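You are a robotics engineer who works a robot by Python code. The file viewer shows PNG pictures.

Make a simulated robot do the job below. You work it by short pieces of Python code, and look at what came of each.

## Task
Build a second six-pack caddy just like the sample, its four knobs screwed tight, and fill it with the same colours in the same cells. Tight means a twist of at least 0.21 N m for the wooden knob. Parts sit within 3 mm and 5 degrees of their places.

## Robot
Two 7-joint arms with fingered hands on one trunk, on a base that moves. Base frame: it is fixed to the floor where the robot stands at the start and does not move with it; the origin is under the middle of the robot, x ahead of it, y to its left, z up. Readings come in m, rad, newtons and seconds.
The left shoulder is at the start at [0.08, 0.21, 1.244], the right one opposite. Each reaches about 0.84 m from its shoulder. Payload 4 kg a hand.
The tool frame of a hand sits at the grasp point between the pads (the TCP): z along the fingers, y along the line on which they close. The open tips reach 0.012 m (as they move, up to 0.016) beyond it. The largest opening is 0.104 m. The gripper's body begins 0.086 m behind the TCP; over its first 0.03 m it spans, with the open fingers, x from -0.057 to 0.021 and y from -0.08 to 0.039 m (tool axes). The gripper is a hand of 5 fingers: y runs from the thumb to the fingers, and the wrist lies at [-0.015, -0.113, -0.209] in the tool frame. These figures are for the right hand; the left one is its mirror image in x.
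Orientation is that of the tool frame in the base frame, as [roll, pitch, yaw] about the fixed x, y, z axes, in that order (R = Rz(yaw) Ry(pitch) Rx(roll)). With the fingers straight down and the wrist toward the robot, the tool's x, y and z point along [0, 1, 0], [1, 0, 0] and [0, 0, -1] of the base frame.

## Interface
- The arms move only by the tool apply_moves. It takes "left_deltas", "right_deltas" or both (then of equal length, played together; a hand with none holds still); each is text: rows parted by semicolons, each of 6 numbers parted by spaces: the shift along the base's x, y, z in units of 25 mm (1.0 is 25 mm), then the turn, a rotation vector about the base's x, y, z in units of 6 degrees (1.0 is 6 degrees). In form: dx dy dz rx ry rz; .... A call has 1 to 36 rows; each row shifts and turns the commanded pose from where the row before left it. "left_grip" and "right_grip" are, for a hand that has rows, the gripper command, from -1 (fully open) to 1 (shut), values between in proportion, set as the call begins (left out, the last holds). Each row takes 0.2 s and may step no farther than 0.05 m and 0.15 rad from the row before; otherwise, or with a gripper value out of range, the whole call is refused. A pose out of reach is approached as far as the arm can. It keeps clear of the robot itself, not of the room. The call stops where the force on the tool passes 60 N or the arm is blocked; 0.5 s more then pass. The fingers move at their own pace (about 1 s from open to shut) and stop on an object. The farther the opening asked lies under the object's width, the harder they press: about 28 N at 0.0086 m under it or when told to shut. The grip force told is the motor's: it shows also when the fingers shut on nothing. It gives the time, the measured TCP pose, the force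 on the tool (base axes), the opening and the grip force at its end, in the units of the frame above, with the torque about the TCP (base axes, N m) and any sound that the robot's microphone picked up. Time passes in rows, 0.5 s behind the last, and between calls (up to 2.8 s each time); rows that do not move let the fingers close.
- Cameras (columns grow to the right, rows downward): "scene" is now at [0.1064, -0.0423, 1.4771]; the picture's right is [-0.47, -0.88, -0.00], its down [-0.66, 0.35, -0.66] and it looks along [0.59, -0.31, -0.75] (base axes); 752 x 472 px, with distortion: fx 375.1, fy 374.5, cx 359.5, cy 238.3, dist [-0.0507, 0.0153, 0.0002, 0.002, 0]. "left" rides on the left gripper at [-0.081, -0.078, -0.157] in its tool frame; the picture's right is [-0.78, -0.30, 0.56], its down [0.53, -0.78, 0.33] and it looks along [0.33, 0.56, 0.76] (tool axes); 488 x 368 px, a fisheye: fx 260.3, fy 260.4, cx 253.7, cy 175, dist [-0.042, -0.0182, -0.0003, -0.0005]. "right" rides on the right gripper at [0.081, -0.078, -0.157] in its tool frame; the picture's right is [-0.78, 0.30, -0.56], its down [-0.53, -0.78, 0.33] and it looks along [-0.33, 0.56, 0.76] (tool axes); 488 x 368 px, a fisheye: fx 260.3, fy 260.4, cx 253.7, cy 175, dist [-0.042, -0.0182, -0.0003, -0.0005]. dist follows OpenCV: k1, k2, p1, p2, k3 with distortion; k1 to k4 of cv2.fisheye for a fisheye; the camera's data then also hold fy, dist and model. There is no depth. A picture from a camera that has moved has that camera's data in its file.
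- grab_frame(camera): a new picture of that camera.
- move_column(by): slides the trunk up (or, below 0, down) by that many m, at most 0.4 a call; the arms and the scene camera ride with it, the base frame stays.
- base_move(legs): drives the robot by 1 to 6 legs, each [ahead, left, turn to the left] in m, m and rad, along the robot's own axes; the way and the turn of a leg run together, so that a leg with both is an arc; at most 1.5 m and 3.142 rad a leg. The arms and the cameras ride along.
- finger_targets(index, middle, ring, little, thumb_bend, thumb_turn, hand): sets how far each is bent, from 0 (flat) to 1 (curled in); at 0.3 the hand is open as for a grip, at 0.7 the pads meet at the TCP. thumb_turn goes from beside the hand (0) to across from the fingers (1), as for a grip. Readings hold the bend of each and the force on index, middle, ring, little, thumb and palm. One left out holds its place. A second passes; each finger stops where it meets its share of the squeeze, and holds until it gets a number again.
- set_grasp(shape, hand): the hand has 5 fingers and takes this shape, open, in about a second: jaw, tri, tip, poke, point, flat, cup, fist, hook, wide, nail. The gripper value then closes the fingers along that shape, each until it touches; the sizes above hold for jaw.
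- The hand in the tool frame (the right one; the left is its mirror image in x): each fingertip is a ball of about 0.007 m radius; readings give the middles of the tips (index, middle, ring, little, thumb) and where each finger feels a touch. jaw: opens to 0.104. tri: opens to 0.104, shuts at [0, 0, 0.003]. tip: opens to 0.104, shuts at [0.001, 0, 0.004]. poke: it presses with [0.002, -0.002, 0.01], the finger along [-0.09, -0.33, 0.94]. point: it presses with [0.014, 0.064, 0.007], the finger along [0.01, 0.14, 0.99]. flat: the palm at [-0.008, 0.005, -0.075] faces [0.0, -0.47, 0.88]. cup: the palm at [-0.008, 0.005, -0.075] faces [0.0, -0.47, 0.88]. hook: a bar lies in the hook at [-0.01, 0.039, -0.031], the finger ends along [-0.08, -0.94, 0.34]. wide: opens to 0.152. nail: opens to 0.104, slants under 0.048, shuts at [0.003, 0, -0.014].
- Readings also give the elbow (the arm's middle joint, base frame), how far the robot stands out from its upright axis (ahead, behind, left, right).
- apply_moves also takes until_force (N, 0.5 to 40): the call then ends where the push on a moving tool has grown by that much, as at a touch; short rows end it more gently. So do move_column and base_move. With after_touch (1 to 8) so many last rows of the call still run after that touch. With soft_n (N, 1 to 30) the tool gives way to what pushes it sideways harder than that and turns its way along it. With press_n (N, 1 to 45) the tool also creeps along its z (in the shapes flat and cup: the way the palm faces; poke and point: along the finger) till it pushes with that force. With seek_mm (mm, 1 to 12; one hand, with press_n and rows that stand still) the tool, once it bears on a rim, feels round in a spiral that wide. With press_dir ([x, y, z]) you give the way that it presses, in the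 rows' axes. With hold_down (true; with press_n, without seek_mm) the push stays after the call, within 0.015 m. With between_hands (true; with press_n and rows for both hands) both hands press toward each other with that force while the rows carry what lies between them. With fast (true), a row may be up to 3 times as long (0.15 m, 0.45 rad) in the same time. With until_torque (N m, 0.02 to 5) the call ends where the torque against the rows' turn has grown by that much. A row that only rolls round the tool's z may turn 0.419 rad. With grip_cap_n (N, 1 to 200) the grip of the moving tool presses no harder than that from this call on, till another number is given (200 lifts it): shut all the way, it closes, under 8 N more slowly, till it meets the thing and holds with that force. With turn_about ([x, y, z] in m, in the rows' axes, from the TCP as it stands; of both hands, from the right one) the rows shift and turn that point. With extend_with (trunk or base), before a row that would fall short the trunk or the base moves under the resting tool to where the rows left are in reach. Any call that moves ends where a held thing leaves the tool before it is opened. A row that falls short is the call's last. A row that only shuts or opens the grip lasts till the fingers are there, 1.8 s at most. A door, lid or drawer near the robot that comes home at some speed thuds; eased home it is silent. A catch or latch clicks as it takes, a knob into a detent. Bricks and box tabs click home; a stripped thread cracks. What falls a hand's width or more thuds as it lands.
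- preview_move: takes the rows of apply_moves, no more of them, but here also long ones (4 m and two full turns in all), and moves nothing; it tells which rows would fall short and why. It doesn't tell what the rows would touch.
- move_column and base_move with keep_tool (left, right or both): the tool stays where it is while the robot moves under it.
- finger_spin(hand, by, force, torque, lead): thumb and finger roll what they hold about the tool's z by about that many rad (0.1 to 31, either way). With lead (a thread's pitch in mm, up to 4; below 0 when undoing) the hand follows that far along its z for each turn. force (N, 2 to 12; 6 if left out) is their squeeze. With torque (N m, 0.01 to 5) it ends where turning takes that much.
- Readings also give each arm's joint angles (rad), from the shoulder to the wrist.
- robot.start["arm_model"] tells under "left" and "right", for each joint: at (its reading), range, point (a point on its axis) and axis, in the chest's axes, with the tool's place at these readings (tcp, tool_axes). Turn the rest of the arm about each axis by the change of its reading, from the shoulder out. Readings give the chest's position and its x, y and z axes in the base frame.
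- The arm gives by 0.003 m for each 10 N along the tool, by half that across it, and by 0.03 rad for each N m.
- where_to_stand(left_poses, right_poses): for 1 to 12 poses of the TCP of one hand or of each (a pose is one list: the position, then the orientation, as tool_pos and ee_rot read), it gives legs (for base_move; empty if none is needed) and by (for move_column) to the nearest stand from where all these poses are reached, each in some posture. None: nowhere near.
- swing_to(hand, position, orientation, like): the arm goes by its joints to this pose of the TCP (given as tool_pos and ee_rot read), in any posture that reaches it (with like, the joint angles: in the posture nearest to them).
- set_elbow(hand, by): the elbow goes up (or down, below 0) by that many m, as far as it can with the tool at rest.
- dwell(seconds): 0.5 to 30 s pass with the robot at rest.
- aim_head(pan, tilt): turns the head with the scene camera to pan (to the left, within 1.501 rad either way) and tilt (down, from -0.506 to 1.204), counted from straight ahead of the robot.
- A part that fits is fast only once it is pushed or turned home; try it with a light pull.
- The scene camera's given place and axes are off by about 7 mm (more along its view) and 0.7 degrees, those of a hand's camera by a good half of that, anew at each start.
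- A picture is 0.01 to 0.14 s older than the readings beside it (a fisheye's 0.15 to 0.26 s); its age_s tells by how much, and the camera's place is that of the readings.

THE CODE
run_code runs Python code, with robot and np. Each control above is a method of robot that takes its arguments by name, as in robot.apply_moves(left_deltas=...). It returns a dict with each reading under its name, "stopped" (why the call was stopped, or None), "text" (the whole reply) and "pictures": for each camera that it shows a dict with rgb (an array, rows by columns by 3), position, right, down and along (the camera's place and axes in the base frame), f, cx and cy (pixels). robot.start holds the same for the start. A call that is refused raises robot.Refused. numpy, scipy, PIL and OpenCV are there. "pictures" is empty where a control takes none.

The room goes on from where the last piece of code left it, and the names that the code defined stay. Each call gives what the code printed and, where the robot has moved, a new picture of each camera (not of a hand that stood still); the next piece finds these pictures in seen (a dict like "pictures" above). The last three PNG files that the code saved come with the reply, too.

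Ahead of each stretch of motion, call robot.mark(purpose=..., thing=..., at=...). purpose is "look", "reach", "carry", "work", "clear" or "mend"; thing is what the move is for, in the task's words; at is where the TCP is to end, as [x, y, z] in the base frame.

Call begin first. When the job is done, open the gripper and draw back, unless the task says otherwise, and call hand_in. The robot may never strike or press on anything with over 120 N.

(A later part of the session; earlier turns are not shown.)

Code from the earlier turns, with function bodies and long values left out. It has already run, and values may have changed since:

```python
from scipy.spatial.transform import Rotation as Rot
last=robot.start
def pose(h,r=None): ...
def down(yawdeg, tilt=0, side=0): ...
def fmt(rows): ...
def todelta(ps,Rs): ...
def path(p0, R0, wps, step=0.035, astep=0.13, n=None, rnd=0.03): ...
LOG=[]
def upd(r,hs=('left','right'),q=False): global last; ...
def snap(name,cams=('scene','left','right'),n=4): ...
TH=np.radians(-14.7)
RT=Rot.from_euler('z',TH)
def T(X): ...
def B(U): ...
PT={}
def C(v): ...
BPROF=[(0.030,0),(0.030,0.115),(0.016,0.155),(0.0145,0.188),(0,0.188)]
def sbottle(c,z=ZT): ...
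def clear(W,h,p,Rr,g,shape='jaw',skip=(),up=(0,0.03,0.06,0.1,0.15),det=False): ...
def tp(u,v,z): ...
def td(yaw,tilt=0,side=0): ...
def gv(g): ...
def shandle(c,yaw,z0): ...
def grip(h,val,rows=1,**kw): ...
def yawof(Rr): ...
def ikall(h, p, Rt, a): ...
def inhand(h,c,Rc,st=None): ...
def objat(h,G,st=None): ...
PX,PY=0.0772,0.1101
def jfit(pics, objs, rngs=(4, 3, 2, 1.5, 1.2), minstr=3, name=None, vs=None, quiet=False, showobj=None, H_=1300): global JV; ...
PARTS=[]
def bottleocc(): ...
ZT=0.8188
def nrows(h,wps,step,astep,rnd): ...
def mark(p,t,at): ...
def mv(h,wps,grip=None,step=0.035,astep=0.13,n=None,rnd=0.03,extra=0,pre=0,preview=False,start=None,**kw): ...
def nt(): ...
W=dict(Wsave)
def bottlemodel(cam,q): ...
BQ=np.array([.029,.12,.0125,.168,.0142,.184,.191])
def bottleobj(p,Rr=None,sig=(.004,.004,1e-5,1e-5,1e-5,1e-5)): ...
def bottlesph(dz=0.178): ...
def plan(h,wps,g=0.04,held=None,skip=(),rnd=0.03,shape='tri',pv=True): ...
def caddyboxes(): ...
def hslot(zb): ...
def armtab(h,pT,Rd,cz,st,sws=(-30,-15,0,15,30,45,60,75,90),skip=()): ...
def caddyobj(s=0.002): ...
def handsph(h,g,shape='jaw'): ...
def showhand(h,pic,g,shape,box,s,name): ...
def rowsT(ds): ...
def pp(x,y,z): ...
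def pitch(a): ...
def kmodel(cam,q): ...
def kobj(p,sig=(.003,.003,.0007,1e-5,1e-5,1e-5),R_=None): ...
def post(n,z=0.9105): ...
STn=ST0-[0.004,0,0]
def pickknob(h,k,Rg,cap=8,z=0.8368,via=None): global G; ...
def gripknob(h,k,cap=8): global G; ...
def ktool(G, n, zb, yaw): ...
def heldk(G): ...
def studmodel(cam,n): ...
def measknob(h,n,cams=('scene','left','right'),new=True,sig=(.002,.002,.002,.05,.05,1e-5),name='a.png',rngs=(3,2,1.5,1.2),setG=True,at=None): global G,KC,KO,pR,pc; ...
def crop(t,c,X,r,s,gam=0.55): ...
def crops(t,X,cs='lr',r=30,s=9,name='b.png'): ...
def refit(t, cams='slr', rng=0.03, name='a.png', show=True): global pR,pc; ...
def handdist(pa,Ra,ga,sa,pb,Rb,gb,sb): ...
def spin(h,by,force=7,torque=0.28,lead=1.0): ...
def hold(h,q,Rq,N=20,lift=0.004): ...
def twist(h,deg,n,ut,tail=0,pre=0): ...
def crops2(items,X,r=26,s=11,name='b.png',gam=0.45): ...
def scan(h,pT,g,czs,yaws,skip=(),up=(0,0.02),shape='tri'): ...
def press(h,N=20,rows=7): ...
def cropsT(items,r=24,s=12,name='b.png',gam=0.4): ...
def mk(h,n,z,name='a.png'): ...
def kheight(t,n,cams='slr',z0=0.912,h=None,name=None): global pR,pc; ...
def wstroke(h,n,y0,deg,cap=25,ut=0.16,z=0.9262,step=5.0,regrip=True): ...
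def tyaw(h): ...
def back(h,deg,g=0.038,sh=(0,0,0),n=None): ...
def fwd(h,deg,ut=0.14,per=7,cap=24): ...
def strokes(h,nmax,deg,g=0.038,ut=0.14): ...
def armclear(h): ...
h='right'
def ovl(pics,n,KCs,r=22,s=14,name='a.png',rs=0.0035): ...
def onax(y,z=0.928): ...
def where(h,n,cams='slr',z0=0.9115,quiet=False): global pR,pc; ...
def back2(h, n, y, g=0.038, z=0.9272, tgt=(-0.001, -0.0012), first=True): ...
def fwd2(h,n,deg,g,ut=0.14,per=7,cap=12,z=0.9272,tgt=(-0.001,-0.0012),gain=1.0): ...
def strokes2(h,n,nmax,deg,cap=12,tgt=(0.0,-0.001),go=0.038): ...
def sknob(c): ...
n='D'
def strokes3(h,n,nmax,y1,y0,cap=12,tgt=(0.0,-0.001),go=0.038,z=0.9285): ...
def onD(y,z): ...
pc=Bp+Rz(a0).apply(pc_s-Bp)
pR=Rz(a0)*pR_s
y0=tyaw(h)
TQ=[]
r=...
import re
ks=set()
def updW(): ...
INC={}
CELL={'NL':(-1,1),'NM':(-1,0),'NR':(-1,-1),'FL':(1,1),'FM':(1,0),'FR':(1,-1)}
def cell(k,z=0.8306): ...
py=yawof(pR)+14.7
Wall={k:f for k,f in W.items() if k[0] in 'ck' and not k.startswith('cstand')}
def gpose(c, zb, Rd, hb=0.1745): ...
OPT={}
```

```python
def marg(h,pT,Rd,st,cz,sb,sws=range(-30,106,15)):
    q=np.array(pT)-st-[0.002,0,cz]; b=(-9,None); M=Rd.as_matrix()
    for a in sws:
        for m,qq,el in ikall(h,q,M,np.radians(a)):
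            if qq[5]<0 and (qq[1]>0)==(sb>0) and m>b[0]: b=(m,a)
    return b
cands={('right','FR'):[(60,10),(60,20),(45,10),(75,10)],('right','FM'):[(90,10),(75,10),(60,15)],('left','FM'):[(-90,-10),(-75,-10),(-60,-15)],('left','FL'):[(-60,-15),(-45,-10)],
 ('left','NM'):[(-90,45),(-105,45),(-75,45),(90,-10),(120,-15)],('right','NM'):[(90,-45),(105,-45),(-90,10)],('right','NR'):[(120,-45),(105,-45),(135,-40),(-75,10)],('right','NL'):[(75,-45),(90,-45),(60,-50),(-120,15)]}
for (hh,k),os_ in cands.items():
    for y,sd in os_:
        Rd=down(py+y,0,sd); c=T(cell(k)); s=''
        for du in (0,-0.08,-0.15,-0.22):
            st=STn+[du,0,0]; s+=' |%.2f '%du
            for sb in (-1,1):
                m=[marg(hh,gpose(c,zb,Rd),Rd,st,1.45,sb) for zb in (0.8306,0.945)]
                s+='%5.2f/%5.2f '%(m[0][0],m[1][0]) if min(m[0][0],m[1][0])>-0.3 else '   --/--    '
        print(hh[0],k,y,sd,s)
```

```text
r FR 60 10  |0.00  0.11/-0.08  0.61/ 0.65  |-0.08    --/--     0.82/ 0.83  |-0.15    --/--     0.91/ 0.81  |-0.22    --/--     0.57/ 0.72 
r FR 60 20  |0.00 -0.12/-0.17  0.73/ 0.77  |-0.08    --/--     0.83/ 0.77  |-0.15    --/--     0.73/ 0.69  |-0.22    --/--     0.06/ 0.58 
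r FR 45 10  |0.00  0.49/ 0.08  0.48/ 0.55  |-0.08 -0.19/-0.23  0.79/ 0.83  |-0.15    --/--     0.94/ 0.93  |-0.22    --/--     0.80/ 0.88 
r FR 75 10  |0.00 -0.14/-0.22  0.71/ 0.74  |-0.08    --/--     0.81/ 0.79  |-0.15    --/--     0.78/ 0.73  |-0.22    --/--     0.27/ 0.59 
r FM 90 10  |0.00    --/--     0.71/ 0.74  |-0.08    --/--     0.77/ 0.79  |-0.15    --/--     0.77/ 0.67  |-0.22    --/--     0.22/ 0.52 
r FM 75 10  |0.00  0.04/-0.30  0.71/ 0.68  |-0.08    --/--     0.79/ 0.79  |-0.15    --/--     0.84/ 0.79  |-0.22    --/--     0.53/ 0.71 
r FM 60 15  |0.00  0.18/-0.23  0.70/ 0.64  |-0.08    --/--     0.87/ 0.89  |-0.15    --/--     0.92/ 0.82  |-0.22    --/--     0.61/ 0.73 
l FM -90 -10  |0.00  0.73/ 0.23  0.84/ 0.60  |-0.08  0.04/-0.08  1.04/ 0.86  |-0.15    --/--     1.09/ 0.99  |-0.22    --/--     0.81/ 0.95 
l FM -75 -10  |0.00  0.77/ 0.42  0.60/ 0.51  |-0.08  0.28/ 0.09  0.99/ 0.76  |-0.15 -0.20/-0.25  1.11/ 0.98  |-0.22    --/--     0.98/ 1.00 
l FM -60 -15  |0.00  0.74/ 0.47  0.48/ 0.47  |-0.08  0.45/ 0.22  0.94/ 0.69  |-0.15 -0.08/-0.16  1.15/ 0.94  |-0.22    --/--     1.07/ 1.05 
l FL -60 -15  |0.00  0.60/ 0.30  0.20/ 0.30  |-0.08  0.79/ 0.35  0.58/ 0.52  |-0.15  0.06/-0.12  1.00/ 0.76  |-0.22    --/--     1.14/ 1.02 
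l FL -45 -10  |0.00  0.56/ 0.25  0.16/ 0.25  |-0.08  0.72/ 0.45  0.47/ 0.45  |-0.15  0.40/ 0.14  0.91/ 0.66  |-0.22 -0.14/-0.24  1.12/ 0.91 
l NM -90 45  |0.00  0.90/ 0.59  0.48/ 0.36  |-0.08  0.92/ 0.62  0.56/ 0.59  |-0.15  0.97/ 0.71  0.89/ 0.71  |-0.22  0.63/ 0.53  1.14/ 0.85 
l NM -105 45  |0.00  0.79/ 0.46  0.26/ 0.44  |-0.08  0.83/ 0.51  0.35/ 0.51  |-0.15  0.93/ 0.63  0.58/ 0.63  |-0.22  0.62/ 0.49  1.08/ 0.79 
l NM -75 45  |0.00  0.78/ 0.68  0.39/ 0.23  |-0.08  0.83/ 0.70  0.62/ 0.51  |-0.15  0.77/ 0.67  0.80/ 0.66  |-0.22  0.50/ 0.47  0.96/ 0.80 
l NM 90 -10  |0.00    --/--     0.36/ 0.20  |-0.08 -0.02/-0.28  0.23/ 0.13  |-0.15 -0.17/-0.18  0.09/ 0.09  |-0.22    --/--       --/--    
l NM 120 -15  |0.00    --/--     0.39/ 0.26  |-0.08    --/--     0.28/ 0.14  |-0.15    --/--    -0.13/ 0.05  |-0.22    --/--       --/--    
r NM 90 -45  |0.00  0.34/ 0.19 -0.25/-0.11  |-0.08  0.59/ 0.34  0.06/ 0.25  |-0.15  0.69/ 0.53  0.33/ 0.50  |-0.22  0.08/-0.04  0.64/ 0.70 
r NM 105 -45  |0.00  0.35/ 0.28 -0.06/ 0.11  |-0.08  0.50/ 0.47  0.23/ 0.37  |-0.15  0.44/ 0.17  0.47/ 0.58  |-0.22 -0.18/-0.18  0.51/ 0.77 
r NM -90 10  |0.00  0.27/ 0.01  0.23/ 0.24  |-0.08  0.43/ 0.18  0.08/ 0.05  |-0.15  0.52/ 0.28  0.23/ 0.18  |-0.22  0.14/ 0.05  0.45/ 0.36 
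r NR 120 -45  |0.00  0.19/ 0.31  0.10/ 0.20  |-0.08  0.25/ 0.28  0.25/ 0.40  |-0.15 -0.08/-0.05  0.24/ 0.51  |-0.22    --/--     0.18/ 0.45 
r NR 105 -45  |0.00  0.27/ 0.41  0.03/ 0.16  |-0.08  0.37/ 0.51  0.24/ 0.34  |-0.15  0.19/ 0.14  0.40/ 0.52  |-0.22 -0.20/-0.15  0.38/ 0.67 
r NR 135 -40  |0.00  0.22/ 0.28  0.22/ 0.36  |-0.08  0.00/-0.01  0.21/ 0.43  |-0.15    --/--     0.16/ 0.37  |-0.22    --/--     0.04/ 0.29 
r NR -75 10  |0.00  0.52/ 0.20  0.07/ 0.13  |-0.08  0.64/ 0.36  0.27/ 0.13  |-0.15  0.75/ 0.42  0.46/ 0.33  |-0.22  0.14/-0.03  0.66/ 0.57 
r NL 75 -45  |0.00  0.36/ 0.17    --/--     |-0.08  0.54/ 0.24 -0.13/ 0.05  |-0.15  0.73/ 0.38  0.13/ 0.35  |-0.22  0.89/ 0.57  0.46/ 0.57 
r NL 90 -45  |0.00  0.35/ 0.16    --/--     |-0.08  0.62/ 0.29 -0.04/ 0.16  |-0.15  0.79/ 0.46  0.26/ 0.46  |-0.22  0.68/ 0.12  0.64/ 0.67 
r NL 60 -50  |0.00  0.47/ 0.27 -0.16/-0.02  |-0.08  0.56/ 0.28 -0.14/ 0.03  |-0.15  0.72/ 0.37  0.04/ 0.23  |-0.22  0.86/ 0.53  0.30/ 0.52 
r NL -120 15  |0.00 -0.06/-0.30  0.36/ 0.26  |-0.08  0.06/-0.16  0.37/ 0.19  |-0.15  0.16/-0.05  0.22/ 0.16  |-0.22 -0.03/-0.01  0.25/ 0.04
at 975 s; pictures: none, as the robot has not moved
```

```python
BP={k:T(np.r_[PT[k][:2],0])[:2] for k in ('bO1','bO2','bW1','bT1','bW2','bT2')}; print({k:v.round(4) for k,v in BP.items()})
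hh='right'
Wk=dict(Wall); Wk.update({'bc'+j:sbottle(T(cell(j))[:2],0.8306) for j in ('FL','FM','FR')})
for k,prev in (('NL',()),('NM',('NL',)),('NR',('NL','NM'))):
    W2=dict(Wk); W2.update({'bc'+j:sbottle(T(cell(j))[:2],0.8306) for j in prev})
    for y in (-105,-90,-75,-60,-50):
        print(k,y,[(sd,)+clear(W2,hh,gpose(T(cell(k)),0.8306,down(py+y,0,sd)),down(py+y,0,sd),0.04,'tri',up=(0,0.03,0.06,0.1),det=True)[0] for sd in (0,8,15)])
for du in (-0.10,-0.15,-0.20):
  for dv in (0,0.08):
    for cz in (1.40,1.46):
      st=STn+[du,dv,0]; s='%.2f %.2f %.2f'%(du,dv,cz)
      for k in ('NL','NM','NR'):
          Rd=down(py-75,0,8); s+=' | '+k
          for sb in (-1,1): s+=' %5.2f'%min(marg(hh,gpose(T(cell(k)),zb,Rd),Rd,st,cz,sb)[0] for zb in (0.8306,0.945))
      for b in ('bO1','bW1','bT1'):
          s+=' | '+b
          for sb in (-1,1): s+=' %5.2f'%max(marg(hh,gpose(BP[b],ZT,down(y,0,8)),down(y,0,8),st,cz,sb)[0] for y in (-20,10,40))
      print(s)
```

```text
{'bO1': array([ 0.6817, -0.4638]), 'bO2': array([ 0.6152, -0.3777]), 'bW1': array([ 0.7335, -0.3756]), 'bT1': array([ 0.9062, -0.4237]), 'bW2': array([0.716 , 0.0413]), 'bT2': array([0.9462, 0.1792])}
NL -105 [(0, 13, 'chandle'), (8, 24, 'chandle'), (15, 24, 'chandle')]
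NL -90 [(0, 9, 'chandle'), (8, 18, 'chandle'), (15, 19, 'chandle')]
NL -75 [(0, 0, 'chandle'), (8, 6, 'chandle'), (15, 9, 'chandle')]
NL -60 [(0, -12, 'chandle'), (8, -7, 'chandle'), (15, -2, 'chandle')]
NL -50 [(0, -12, 'chandle'), (8, -12, 'chandle'), (15, -10, 'chandle')]
NM -105 [(0, 9, 'chandle'), (8, 13, 'bcNL'), (15, 12, 'bcNL')]
NM -90 [(0, 9, 'chandle'), (8, 13, 'bcNL'), (15, 13, 'bcNL')]
NM -75 [(0, 0, 'chandle'), (8, 6, 'chandle'), (15, 9, 'chandle')]
NM -60 [(0, -12, 'chandle'), (8, -7, 'chandle'), (15, -2, 'chandle')]
NM -50 [(0, -12, 'chandle'), (8, -12, 'chandle'), (15, -10, 'chandle')]
NR -105 [(0, 9, 'chandle'), (8, 13, 'bcNM'), (15, 12, 'bcNM')]
NR -90 [(0, 13, 'bcNM'), (8, 13, 'bcNM'), (15, 13, 'bcNM')]
NR -75 [(0, 13, 'chandle'), (8, 16, 'bcNM'), (15, 18, 'bcNM')]
NR -60 [(0, 10, 'chandle'), (8, 12, 'chandle'), (15, 12, 'chandle')]
NR -50 [(0, 7, 'chandle'), (8, 7, 'chandle'), (15, 7, 'chandle')]
-0.10 0.00 1.40 | NL  0.12 -0.05 | NM  0.21  0.01 | NR  0.32  0.21 | bO1  0.67  0.75 | bW1  0.24  0.78 | bT1 -0.45  0.99
-0.10 0.00 1.46 | NL  0.23 -0.04 | NM  0.35  0.09 | NR  0.45  0.17 | bO1  0.91  0.84 | bW1  0.37  0.94 | bT1 -0.52  0.82
-0.10 0.08 1.40 | NL  0.20 -0.04 | NM  0.25  0.14 | NR  0.24  0.24 | bO1  0.50  0.69 | bW1  0.31  0.78 | bT1 -0.39  0.83
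-0.10 0.08 1.46 | NL  0.35 -0.00 | NM  0.35  0.15 | NR  0.34  0.26 | bO1  0.56  0.88 | bW1  0.33  0.98 | bT1 -0.47  0.63
-0.15 0.00 1.40 | NL  0.19  0.13 | NM  0.28  0.24 | NR  0.18  0.36 | bO1  0.32  0.78 | bW1 -0.03  0.85 | bT1 -0.65  0.68
-0.15 0.00 1.46 | NL  0.31  0.13 | NM  0.41  0.24 | NR  0.41  0.34 | bO1  0.35  0.97 | bW1 -0.05  1.04 | bT1 -0.77  0.45
-0.15 0.08 1.40 | NL  0.26  0.13 | NM  0.31  0.31 | NR  0.01  0.41 | bO1  0.31  0.75 | bW1  0.07  0.86 | bT1 -0.62  0.47
-0.15 0.08 1.46 | NL  0.41  0.13 | NM  0.48  0.27 | NR  0.30  0.43 | bO1  0.31  0.93 | bW1  0.05  1.01 | bT1 -0.80  0.13
-0.20 0.00 1.40 | NL  0.23  0.26 | NM  0.11  0.33 | NR -0.07  0.40 | bO1  0.08  0.86 | bW1 -0.23  0.94 | bT1 -0.96  0.14
-0.20 0.00 1.46 | NL  0.33  0.27 | NM  0.24  0.36 | NR  0.07  0.52 | bO1  0.06  1.01 | bW1 -0.28  1.08 | bT1 -9.00 -9.00
-0.20 0.08 1.40 | NL  0.22  0.30 | NM  0.02  0.40 | NR -0.25  0.50 | bO1  0.12  0.88 | bW1 -0.14  0.91 | bT1 -9.00 -9.00
-0.20 0.08 1.46 | NL  0.40  0.29 | NM  0.22  0.43 | NR -0.06  0.63 | bO1  0.08  1.00 | bW1 -0.18  1.09 | bT1 -9.00 -9.00
at 975 s; pictures: none, as the robot has not moved
```

```python
Wt={k:f for k,f in W.items()}
def rep(hh,c,zbs,Rd,Wk,st=STn,cz=1.45,g=0.045,skip=()):
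    d=clear(Wk,hh,gpose(c,zbs[0],Rd),Rd,g,'tri',up=(0,0.03,0.06,0.1),det=True,skip=skip)[0]
    return '%s '%(d,)+' '.join('%s:'%('N' if sb<0 else 'F')+'/'.join('%.2f@%s'%marg(hh,gpose(c,zb,Rd),Rd,st,cz,sb) for zb in zbs) for sb in (-1,1))
for y in (-70,-50,-30,-10,10): print('bT2',y,rep('left',BP['bT2'],(ZT,0.93),down(y,0,-10),Wt,skip=('bT2',)))
for y in (-70,-50,-30): print('bW2',y,rep('left',BP['bW2'],(ZT,0.945),down(y,0,-15),Wt,skip=('bW2',)))
for y in (80,95,112,130): print('bO2',y,rep('right',BP['bO2'],(ZT,0.945),down(y,0,10),Wt,skip=('bO2',)))
Wk=dict(Wall)
for y in (75,90,105): print('FR',y,rep('right',T(cell('FR')),(0.8306,0.93),down(py+y,0,10),Wk))
for y in (-105,-90,-75,-60): print('FL',y,rep('left',T(cell('FL')),(0.8306,0.93),down(py+y,0,-10),Wk))
Wk.update({'bc'+j:sbottle(T(cell(j))[:2],0.8306) for j in ('FL','FR')})
for y in (-90,-75,-68,-60,-55):
  for sd in (-15,-22): print('FM',y,sd,rep('left',T(cell('FM')),(0.8306,0.93),down(py+y,0,sd),Wk,g=0.04))
print(last['left_joint angles'],last['right_joint angles'])
```

```text
bT2 -70 (65, 'wall') N:-9.00@None/-0.65@90 F:-9.00@None/0.50@60
bT2 -50 (67, 'wall') N:-0.60@75/-0.46@90 F:0.50@-30/0.83@75
bT2 -30 (77, 'wall') N:-0.42@75/-0.32@75 F:0.82@15/0.94@60
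bT2 -10 (77, 'wall') N:-0.32@75/-0.25@75 F:1.04@30/0.91@45
bT2 10 (70, 'sampleH') N:-0.30@60/-0.25@75 F:1.06@15/0.89@45
bW2 -70 (55, 'kB') N:0.04@30/-0.06@60 F:0.61@60/0.68@75
bW2 -50 (65, 'kB') N:0.60@15/0.14@45 F:0.48@75/0.58@90
bW2 -30 (68, 'sampleB') N:0.75@15/0.43@15 F:0.33@75/0.43@75
bO2 80 (45, 'bW1') N:0.39@60/0.23@60 F:0.28@105/0.21@105
bO2 95 (48, 'bW1') N:0.39@60/0.21@60 F:0.31@105/0.33@105
bO2 112 (48, 'kD') N:0.29@60/0.09@60 F:0.43@90/0.46@105
bO2 130 (48, 'kD') N:0.19@60/0.01@75 F:0.49@90/0.54@105
FR 75 (25, 'chandle') N:-0.14@45/-0.21@60 F:0.71@60/0.76@75
FR 90 (19, 'chandle') N:-0.32@45/-0.35@60 F:0.71@75/0.70@90
FR 105 (7, 'chandle') N:-0.42@-30/-0.48@60 F:0.61@75/0.66@90
FL -105 (7, 'chandle') N:0.48@0/0.07@-15 F:0.64@30/0.56@45
FL -90 (19, 'chandle') N:0.66@0/0.34@0 F:0.44@45/0.46@15
FL -75 (25, 'chandle') N:0.63@-30/0.37@-15 F:0.29@60/0.37@30
FL -60 (18, 'chandle') N:0.58@-30/0.31@-30 F:0.20@60/0.31@30
FM -90 -15 (1, 'bcFR') N:0.58@-15/0.22@-30 F:0.89@30/0.67@45
FM -90 -22 (1, 'bcFR') N:0.38@-30/0.15@-30 F:0.89@30/0.75@45
FM -75 -15 (4, 'bcFR') N:0.81@0/0.44@-15 F:0.63@30/0.57@15
FM -75 -22 (5, 'bcFR') N:0.79@0/0.39@-15 F:0.69@30/0.62@30
FM -68 -15 (7, 'bcFR') N:0.77@-15/0.51@-15 F:0.54@45/0.53@0
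FM -68 -22 (8, 'bcFR') N:0.82@0/0.48@-15 F:0.56@30/0.57@15
FM -60 -15 (11, 'bcFR') N:0.74@-15/0.50@-30 F:0.48@45/0.50@15
FM -60 -22 (11, 'chandle') N:0.77@-15/0.52@-30 F:0.46@45/0.52@15
FM -55 -15 (9, 'chandle') N:0.73@-30/0.48@-30 F:0.45@45/0.48@15
FM -55 -22 (9, 'chandle') N:0.75@-15/0.49@-30 F:0.42@45/0.49@15
[-0.525, -0.316, -0.475, 1.59, -0.112, -0.644, -0.223] [1.049, 1.026, -2.281, 1.487, 1.656, -1.136, -2.072]
at 975 s; pictures: none, as the robot has not moved
```

```python
def gp(c,zb,Rd,hb=0.1745): return B(gpose(c,zb,Rd,hb)),RT*Rd
pl,Rl=pose('left'); pr,Rr_=pose('right')
RdL=down(-35,0,-10); hl=gp(BP['bT2'],ZT+0.055,RdL)
wl=[(pl+[0,0,0.07],Rl),(tp(0.53,-0.10,1.05),td(-60,0,4)),(tp(0.60,0.0,1.10),td(-50,0,0)),(tp(0.82,0.09,1.10),td(-40,0,-7)),hl]
okl=plan('left',wl,g=0.006,shape='tip',skip=('cp7',),rnd=0.04)
RdR=down(100,0,18); hr=gp(BP['bO2'],ZT+0.05,RdR)
wr=[(pr+[0,0,0.05],Rr_),(tp(0.60,-0.315,1.05),td(135,0,5)),hr]
okr=plan('right',wr,g=0.05,shape='tri',skip=('cp8',),rnd=0.03)
```

```text
hand clear [(8, 'cp4', 0), (13, 'chandle', 19), (25, 'cp5', 0), (32, 'bT2', 69)] of 70
arm clear [(68, 'chandle'), (117, 'sampleH'), (160, 'cp9')] end q [ 0.1   0.78  0.61  0.92  0.24 -1.5  -1.14] elbow [0.64 0.12 1.23]
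24 every row is in reach
hand clear [(11, 'kD', 0), (22, 'bO2', 0), (23, 'cp7', 0), (27, 'chandle', 0)] of 30
arm clear [(87, 'bW1'), (99, 'chandle'), (106, 'bO2')] end q [ 1.35  1.31 -2.12  1.61  1.99 -1.27 -1.53] elbow [ 0.48 -0.6   1.38]
10 every row is in reach
at 975 s; pictures: scene
```

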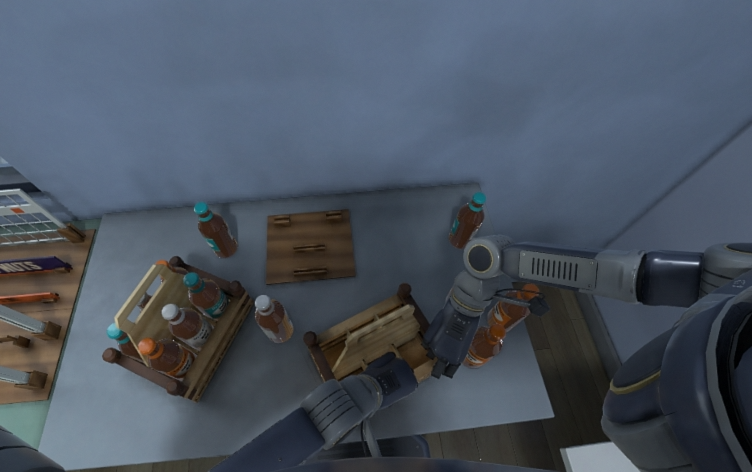

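```python
wl=[(pl+[0,0,0.075],Rl),(tp(0.515,-0.09,1.065),td(-60,0,4)),(tp(0.585,0.015,1.115),td(-50,0,0)),(tp(0.82,0.09,1.11),td(-40,0,-7)),(hl[0]+[0,0,0.006],hl[1])]
okl=plan('left',wl,g=0.006,shape='tip',skip=('cp7',),rnd=0.04)
if okl and okr:
    mark('reach','teal bottle',gp(BP['bT2'],ZT,RdL)[0])
    nl=nrows('left',wl,0.035,0.13,0.04)
    dl=todelta(*path(*pose('left'),wl,0.035,0.13,nl,0.04)); dr=todelta(*path(*pose('right'),wr,0.035,0.13,13,0.03)); dr+= [np.zeros(6)]*(nl-13)
    r=upd(robot.apply_moves(left_deltas=fmt(dl),right_deltas=fmt(dr),right_grip=gv(0.048)))
    print(r['left_joint angles'],r['left_elbow'],r['right_joint angles'],r['right_elbow'],[l for l in r['text'].split('\n') if 'reach' in l])
    if not r['stopped']: r=upd(robot.set_grasp(shape='tri',hand='left'),('left',))
```

```text
hand clear [(8, 'cp4', 0), (24, 'chandle', 17), (25, 'cp5', 0), (37, 'kA', 1)] of 74
arm clear [(68, 'chandle'), (125, 'sampleH'), (160, 'cp9')] end q [ 0.05  0.82  0.73  0.94  0.15 -1.52 -1.17] elbow [0.64 0.11 1.23]
25 every row is in reach
t 980.9 stopped: None
  left pos [ 0.9587 -0.0625  1.0457] rot [-3.13   0.174  0.706] F [-0.1, 0.3, 0.0] T [0.02, -0.01, 0.0] gap 0.0053 gf 0.0 ff [0.0, 0.0, 0.1, 0.0, 0.0, 0.1]
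  right pos [ 0.5003 -0.5214  1.0474] rot [ 3.134 -0.314  3.06 ] F [0.2, 0.6, 0.0] T [0.0, 0.01, 0.01] gap 0.0478 gf 0.1 ff [0.1, 0.1, 0.0, 0.0, 0.0, 0.0]
[0.024, 0.813, 0.815, 0.944, 0.098, -1.52, -1.22] [0.6493, -0.069, 1.2356] [1.361, 1.316, -2.131, 1.625, 1.99, -1.265, -1.532] [0.31, -0.7016, 1.3903] []
t 981.8 stopped: None
  left pos [ 0.9588 -0.0626  1.0456] rot [-3.13   0.172  0.706] F [0.4, -0.4, -0.5] T [-0.01, 0.0, 0.01] gap 0.0924 gf 0.1 ff [0.0, 0.0, 0.1, 0.1, 0.0, 0.0]
at 982 s; pictures: scene, right, left
```

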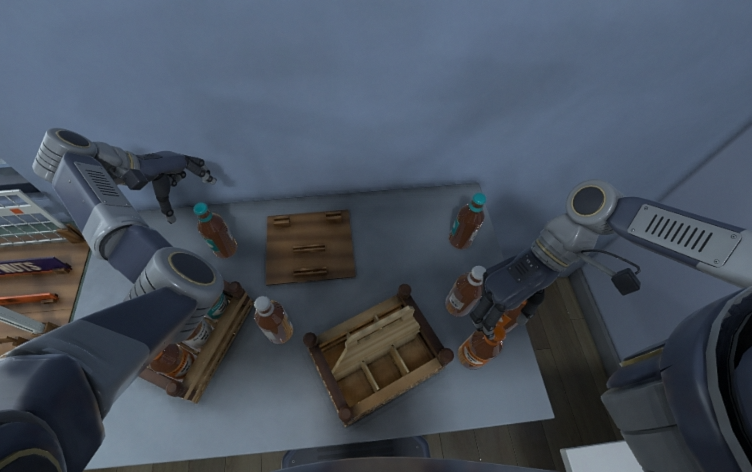

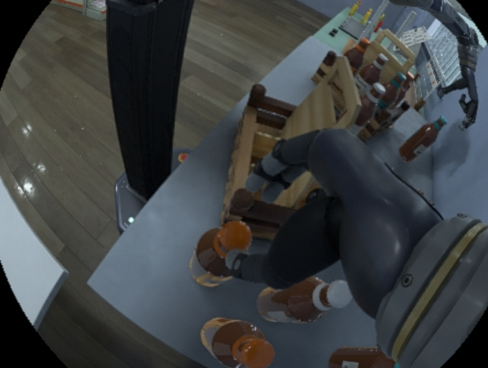

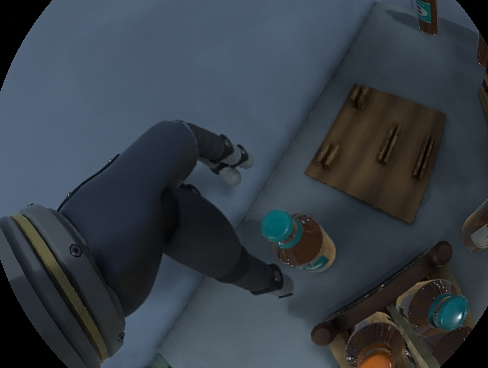

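```python
t=nt(); snap(t)
o=jfit([C(t+c) for c in 'slr'],[caddyobj(0.002)]+[bottleobj(np.r_[PT[k][:2],ZT+0.001]) for k in ('bT2','bW2','bO2')],name='a.png',showobj=[1],rngs=(3,2,1.5,1.2),minstr=2)
pc,pR=o[0]; updW(); print(pc,yawof(pR))
for k,x in zip(('bT2','bW2','bO2'),o[1:]):
    print(k,T(x[0]),BP[k]); BP[k]=T(x[0])[:2]; PT[k]=np.r_[x[0][:2],PT[k][2:]]; W[k]=sbottle(BP[k])
pics=list(JV)
o=jfit(pics,[kobj(post(nn,0.911),(.0004,.0004,.003,1e-5,1e-5,1e-5)) for nn in 'ABCD']+[dict(caddyobj(1e-5),model=None)]+bottleocc(),vs=[1e-5]*6,minstr=2,rngs=(3,2,1.5,1.2),name='b.png')
print([round(x[0][2],4) for x in o[:4]])
```

```text
obj 0 dx [-1.   0.9  0.  -0.  -0.   0.1] sd [0.7 0.7 0.  0.  0.  0.1] [('s', 991, 0.33), ('l', 38, 0.25), ('r', 535, 0.44)]
 obj 1 dx [-2.5  0.1 -0.   0.  -0.  -0. ] sd [0.9 0.8 0.  0.  0.  0. ] [('s', 69, 0.56), ('l', 62, 0.35), ('r', 66, 0.25)]
 obj 2 dx [-1.3 -0.7 -0.  -0.  -0.  -0. ] sd [0.8 0.7 0.  0.  0.  0. ] [('s', 69, 0.54), ('l', 24, 0.28), ('r', 33, 0.34)]
 obj 3 dx [-0.2 -0.2 -0.  -0.  -0.   0. ] sd [0.7 0.7 0.  0.  0.  0. ] [('s', 58, 0.49), ('r', 54, 0.45)]
[ 0.5673 -0.3216  0.8306] 7.375857479810258
bT2 [0.9437 0.1786 0.8198] [0.9462 0.1792]
bW2 [0.7149 0.0402 0.8198] [0.716  0.0413]
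bO2 [ 0.6151 -0.378   0.8198] [ 0.6152 -0.3777]
 obj 0 dx [ 0.1  0.1 -0.7 -0.  -0.   0. ] sd [0.2 0.3 0.6 0.  0.  0. ] [('s', 74, 0.32), ('r', 56, 0.14)]
 obj 1 dx [-0.   0.1 -0.9 -0.  -0.   0. ] sd [0.4 0.3 1.3 0.  0.  0. ] [('s', 68, 0.16), ('r', 6, 0.43)]
 obj 2 dx [ 0.1  0.1 -0.5 -0.   0.  -0. ] sd [0.3 0.3 1.6 0.  0.  0. ] [('s', 63, 0.17)]
 obj 3 dx [ 0.1 -0.  -0.4  0.  -0.   0. ] sd [0.2 0.3 1.  0.  0.  0. ] [('s', 64, 0.22), ('r', 51, 0.37)]
[0.9103, 0.9101, 0.9105, 0.9106]
at 986 s; pictures: a.png, b.png
```

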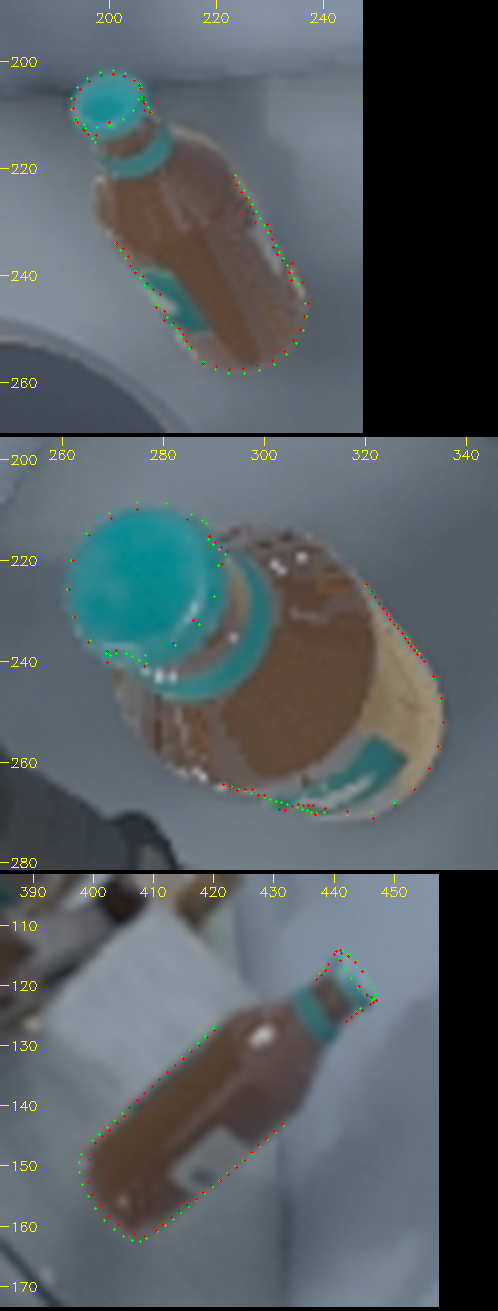

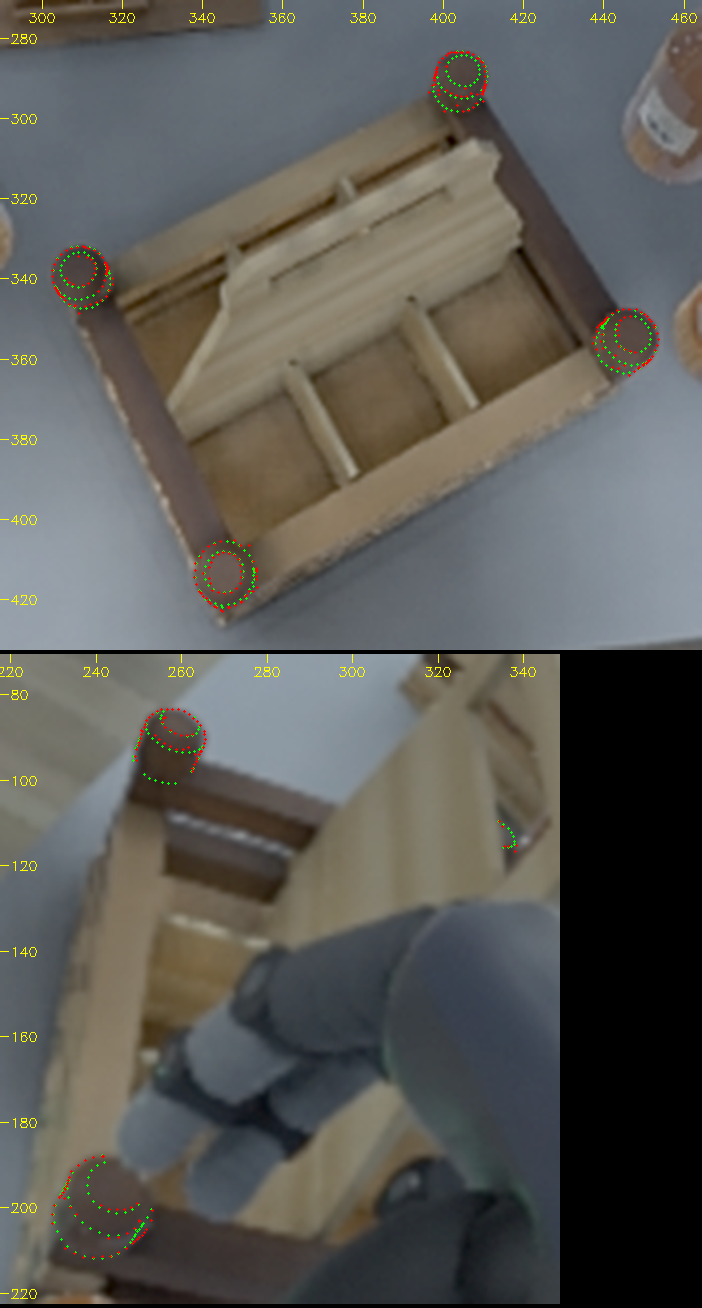

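```python
def pickbottle(h,k,Rd,hb=0.1745,cap=18,g=0.048,pre=None):
    pg,Rg=gp(BP[k],ZT+0.001,Rd,hb)
    w=(pre or [])+[(pg+[0,0,0.025],Rg),(pg,Rg)]
    ok=plan(h,w,g=g,shape='tri',rnd=0.01)
    if not ok: return False
    r=mv(h,w,grip=gv(g),step=0.014,astep=0.08,rnd=0.01)
    if r['stopped'] or max(r[h+'_finger forces'])>1: print('TOUCH',r.get(h+'_touch')); return False
    t=nt(); snap(t,('scene',h),2)
    o=jfit([C(t+'s'),C(t+h[0])],[bottleobj(np.r_[PT[k][:2],ZT+0.001],sig=(.002,.002,1e-5,1e-5,1e-5,1e-5))],quiet=True,minstr=2,rngs=(3,2,1.5,1.2))
    off=inhand(h,o[0][0]+[0,0,hb],Rot.identity())[0]; print('neck in tool',off.round(4))
    if abs(off[0])>0.0045 or abs(off[1])>0.006: print('OFF'); return False
    r=grip(h,1.0,grip_cap_n=cap); print(r.get(h+'_touch'),np.round(r[h+'_fingertips'],4)[[0,1,4]].tolist())
    W.pop(k,None); return True
h='left'
ok=pickbottle(h,'bT2',RdL)
```

```text
hand clear [(7, 'bT2', 5), (76, 'wall', 4), (82, 'sample', 5), (87, 'sampleB', 5)] of 6
arm clear [(88, 'sampleH'), (147, 'sampleB'), (179, 'bT2')] end q [ 0.06  0.79  0.83  0.79  0.12 -1.38 -1.28] elbow [0.64 0.11 1.23]
2 every row is in reach
t 989.4 stopped: None
  left pos [ 0.9612 -0.0677  0.9961] rot [3.138 0.174 0.701] F [-0.3, -0.4, -0.1] T [0.0, 0.01, -0.01] gap 0.0508 gf 3.5 ff [0.1, 0.1, 0.1, 0.1, 0.1, 0.1]
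neck in tool [-0.0021 -0.0033  0.0022]
t 991.1 stopped: None
  left pos [ 0.9609 -0.0675  0.9964] rot [3.138 0.174 0.701] F [0.5, 0.9, -0.6] T [0.0, -0.03, 0.01] gap 0.0178 gf 12.7 ff [4.6, 6.1, 0.1, 0.0, 10.2, 0.0]
[[-0.0066, 0.0099, 0.0039], [0.0064, 0.0114, 0.0058], None, None, [-0.0008, -0.0161, 0.0037]] [[-0.0092, 0.0128, 0.0044], [0.0081, 0.014, 0.0041], [-0.0009, -0.0219, 0.0027]]
at 991 s; pictures: scene, left
```

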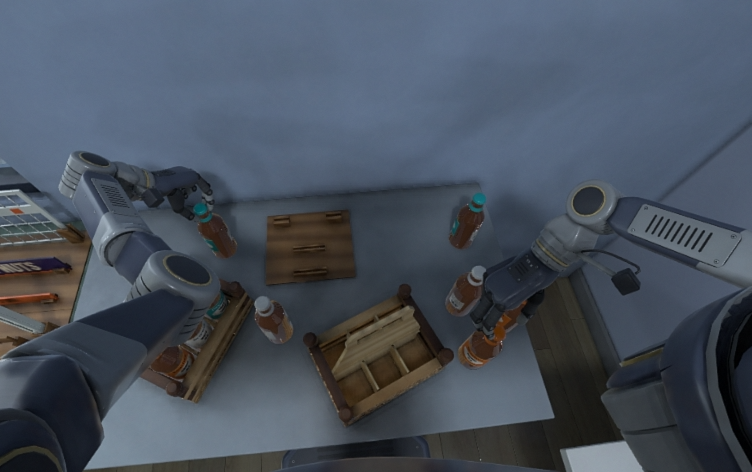

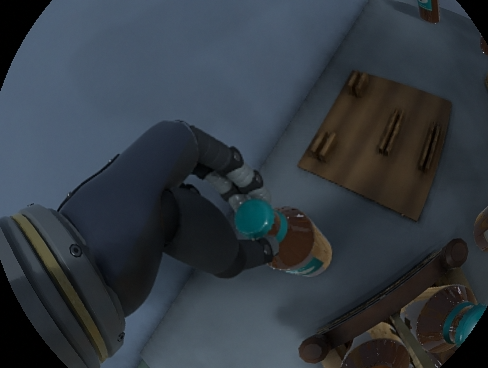

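```python
def heldb(Gb):
    s=bottlesph(0.0); s[:,2]*=-1
    s=np.vstack([s,[[0,0,0.14,0.021],[0,0,0.18,0.0145]]])
    return np.c_[Gb[0]+Gb[1].apply(s[:,:3]),s[:,3]]
def btool(Gb,c,Rg0):
    # tool pose (base) near orientation Rg0 that holds the bottle upright with its bottom at c
    ax=(Rg0*Gb[1]).apply([0,0,1]); v=np.cross(ax,[0,0,1]); R1=Rot.from_rotvec(v/max(np.linalg.norm(v),1e-9)*np.arcsin(np.linalg.norm(v)))*Rg0
    return c-R1.apply(Gb[0]),R1
Gb=inhand(h,np.r_[PT['bT2'][:2],ZT+0.001],Rot.identity()); print(Gb[0])
py=yawof(pR)+14.7
Rc_=td(py-80,0,-10)
p,R_=pose(h)
w=[(p+[0,0,0.04],R_),btool(Gb,tp(0.86,0.0,0.915),td(-45,0,-10)),btool(Gb,pp(0.13,0.05,0.94),Rc_),btool(Gb,pp(0.043,0.066,0.93),Rc_)]
ok=plan(h,w,g=0.02,shape='tri',held=heldb(Gb),rnd=0.035)
```

```text
[ 0.029  -0.003   0.1742]
hand clear [(33, 'chandle', 47), (74, 'wall', 2), (92, 'sampleB', 0), (93, 'sample', 0)] of 48
held clear [(7, 'kB', 44), (11, 'chandle', 47), (23, 'cp9', 47), (35, 'cp4', 47)]
arm clear [(88, 'sampleH'), (114, 'chandle'), (146, 'sampleB')] end q [-1.19 -0.14  0.75  2.15  0.54 -1.52 -0.36] elbow [0.4  0.16 1.16]
16 every row is in reach
at 991 s; pictures: scene
```

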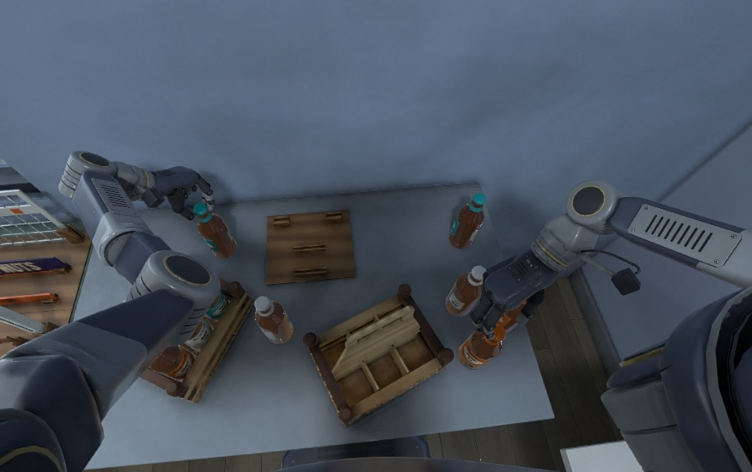

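```python
def measb(h,cams='slr',sig=(.002,.002,.002,.03,.03,1e-5),name='a.png',others=(),setG=True):
    global Gb,pc,pR,BC
    t=nt(); snap(t,tuple({'s':'scene','l':'left','r':'right'}[c] for c in cams),3)
    a,Ra=objat(h,Gb)
    # fit about the neck, so that tilt swings the bottom
    hb=np.array([0,0,0.175]); ob=dict(model=lambda cam:(lambda m:(np.array(m[0])-hb,m[1]))(bottlemodel(cam+hb,BQ)),p=a+Ra.apply(hb),R=Ra,sig=list(sig),occ=[([0,0,0.06-0.175],[.024,.024,.06])])
    o=jfit([C(t+c) for c in cams],[ob,caddyobj(0.0015)]+bottleocc()+cellocc(),name=name,showobj=[0],rngs=(5,3,2,1.5,1.2),minstr=2)
    Ra=o[0][1]; a=o[0][0]-Ra.apply(hb); pc,pR=o[1]; updW(); BC=(a,Ra)
    if setG: Gb=inhand(h,a,Ra)
    ax=pR.inv().apply(Ra.apply([0,0,1]))
    print('bottom in plate',pR.inv().apply(a-pc)[:2].round(4),'z %.4f'%a[2],'lean (plate x,y deg)',np.degrees(ax[:2]).round(1),'neck in tool',inhand(h,o[0][0],Ra)[0].round(4),'plate',pc.round(4),round(yawof(pR),2))
    return t
def cellocc(): return [dict(model=None,p=cell(k),R=Rot.identity(),sig=[1e-5]*6,occ=[([0,0,0.07],[.027,.027,.07]),([0,0,0.16],[.016,.016,.03])]) for k in INC]
w=[(p+[0,0,0.04],R_),btool(Gb,tp(0.86,0.0,0.92),td(-45,0,-10)),btool(Gb,pp(0.13,0.05,0.947),Rc_),btool(Gb,pp(0.048,0.064,0.943),Rc_)]
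ok=plan(h,w,g=0.02,shape='tri',held=heldb(Gb),rnd=0.035)
if ok:
    mark('carry','teal bottle',btool(Gb,cell('FL'),Rc_)[0])
    r=mv(h,w,step=0.028,rnd=0.035,extra=1)
    print(r['left_joint angles'],r['left_elbow'],r.get('left_touch'),[l for l in r['text'].split('\n') if 'reach' in l])
```

```text
hand clear [(44, 'chandle', 46), (74, 'wall', 2), (92, 'sampleB', 0), (93, 'sample', 0)] of 47
held clear [(8, 'kB', 44), (16, 'chandle', 46), (35, 'cp9', 46), (48, 'cp4', 46)]
arm clear [(88, 'sampleH'), (114, 'chandle'), (146, 'sampleB')] end q [-1.19 -0.07  0.79  2.16  0.52 -1.6  -0.39] elbow [0.41 0.14 1.15]
16 every row is in reach
t 996.5 stopped: None
  left pos [ 0.6098 -0.2529  1.122 ] rot [3.141 0.178 0.307] F [-0.1, -0.6, -3.9] T [-0.01, -0.04, 0.01] gap 0.0161 gf 18.2 ff [7.1, 11.7, 0.1, 0.0, 16.2, 0.0]
[-1.145, -0.072, 0.763, 2.164, 0.529, -1.613, -0.387] [0.4345, 0.03, 1.1549] [[-0.0068, 0.0095, 0.0037], [0.0059, 0.0095, 0.0092], None, None, [0.0007, -0.016, 0.0042]] []
at 997 s; pictures: scene, left
```

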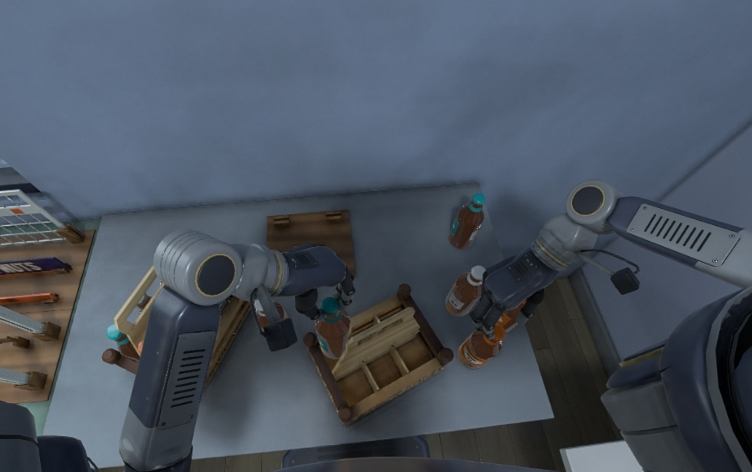

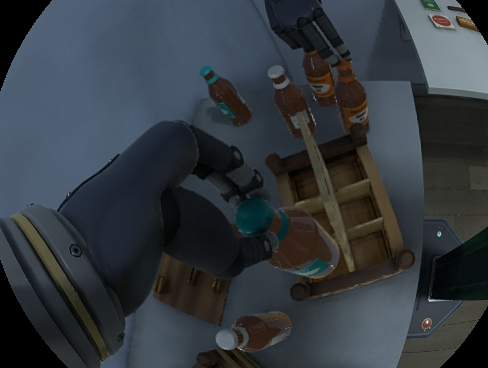

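```python
t=measb(h)
```

```text
obj 0 dx [-3.4  0.2  0.8 -0.1 -0.7  0. ] sd [0.7 0.6 0.8 0.2 0.3 0. ] [('s', 37, 0.53), ('l', 40, 0.19), ('r', 23, 0.49)]
 obj 1 dx [-0.1 -0.1  0.   0.  -0.  -0. ] sd [0.7 0.7 0.  0.  0.  0.1] [('s', 915, 0.34), ('l', 876, 0.36), ('r', 468, 0.41)]
bottom in plate [0.0469 0.0658] z 0.9462 lean (plate x,y deg) [-0.2  0.3] neck in tool [-0.0038 -0.0048  0.0015] plate [ 0.5673 -0.3217  0.8306] 7.35
at 997 s; pictures: a.png
```

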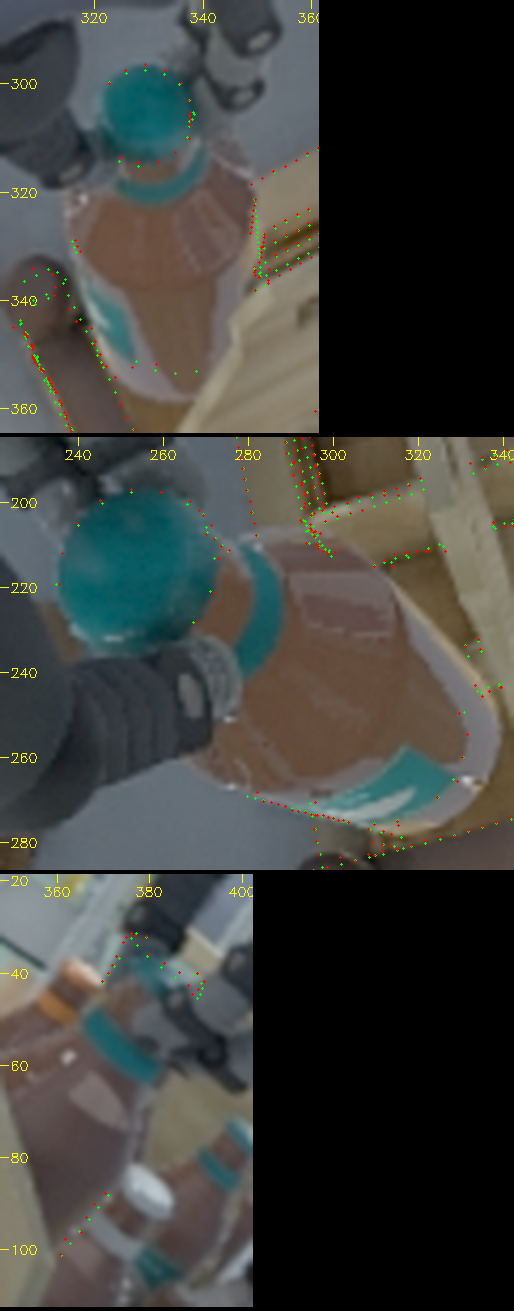

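```python
def measb(h,cams='slr',sig=(.002,.002,.002,.03,.03,1e-5),name='a.png',others=(),setG=True,rngs=(6,4,3,2,1.5,1.2)):
    global Gb,pc,pR,BC
    t=nt(); snap(t,tuple({'s':'scene','l':'left','r':'right'}[c] for c in cams),3)
    a,Ra=objat(h,Gb)
    hb=np.array([0,0,0.175]); ob=dict(model=lambda cam:(lambda m:(np.array(m[0])-hb,m[1]))(bottlemodel(cam+hb,BQ)),p=a+Ra.apply(hb),R=Ra,sig=list(sig))
    blk=dict(model=None,p=a,R=Ra,sig=[1e-5]*6,occ=[([0,0,0.065],[.016,.016,.055])])
    o=jfit([C(t+c) for c in cams],[ob,caddyobj(0.0015),blk]+bottleocc()+cellocc(),name=name,showobj=[0],rngs=rngs,minstr=2)
    Ra=o[0][1]; a=o[0][0]-Ra.apply(hb); pc,pR=o[1]; updW(); BC=(a,Ra)
    if setG: Gb=inhand(h,a,Ra)
    ax=pR.inv().apply(Ra.apply([0,0,1]))
    print('bottom in plate',pR.inv().apply(a-pc)[:2].round(4),'z %.4f'%a[2],'lean (plate x,y deg)',np.degrees(ax[:2]).round(1),'neck in tool',inhand(h,o[0][0],Ra)[0].round(4),'plate',pc.round(4),round(yawof(pR),2))
    return t
t=measb(h)
```

```text
obj 0 dx [-0.6  0.2  0.4 -0.1 -0.1 -0. ] sd [0.6 0.6 0.8 0.2 0.2 0. ] [('s', 47, 0.65), ('l', 47, 0.21), ('r', 22, 0.37)]
 obj 1 dx [-0.3  0.1  0.   0.  -0.  -0. ] sd [0.7 0.7 0.  0.  0.  0.1] [('s', 942, 0.36), ('l', 900, 0.38), ('r', 470, 0.44)]
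bottom in plate [0.0469 0.0657] z 0.9467 lean (plate x,y deg) [-0.3  0.5] neck in tool [-0.0043 -0.0053  0.0011] plate [ 0.567  -0.3217  0.8306] 7.34
at 997 s; pictures: a.png
```

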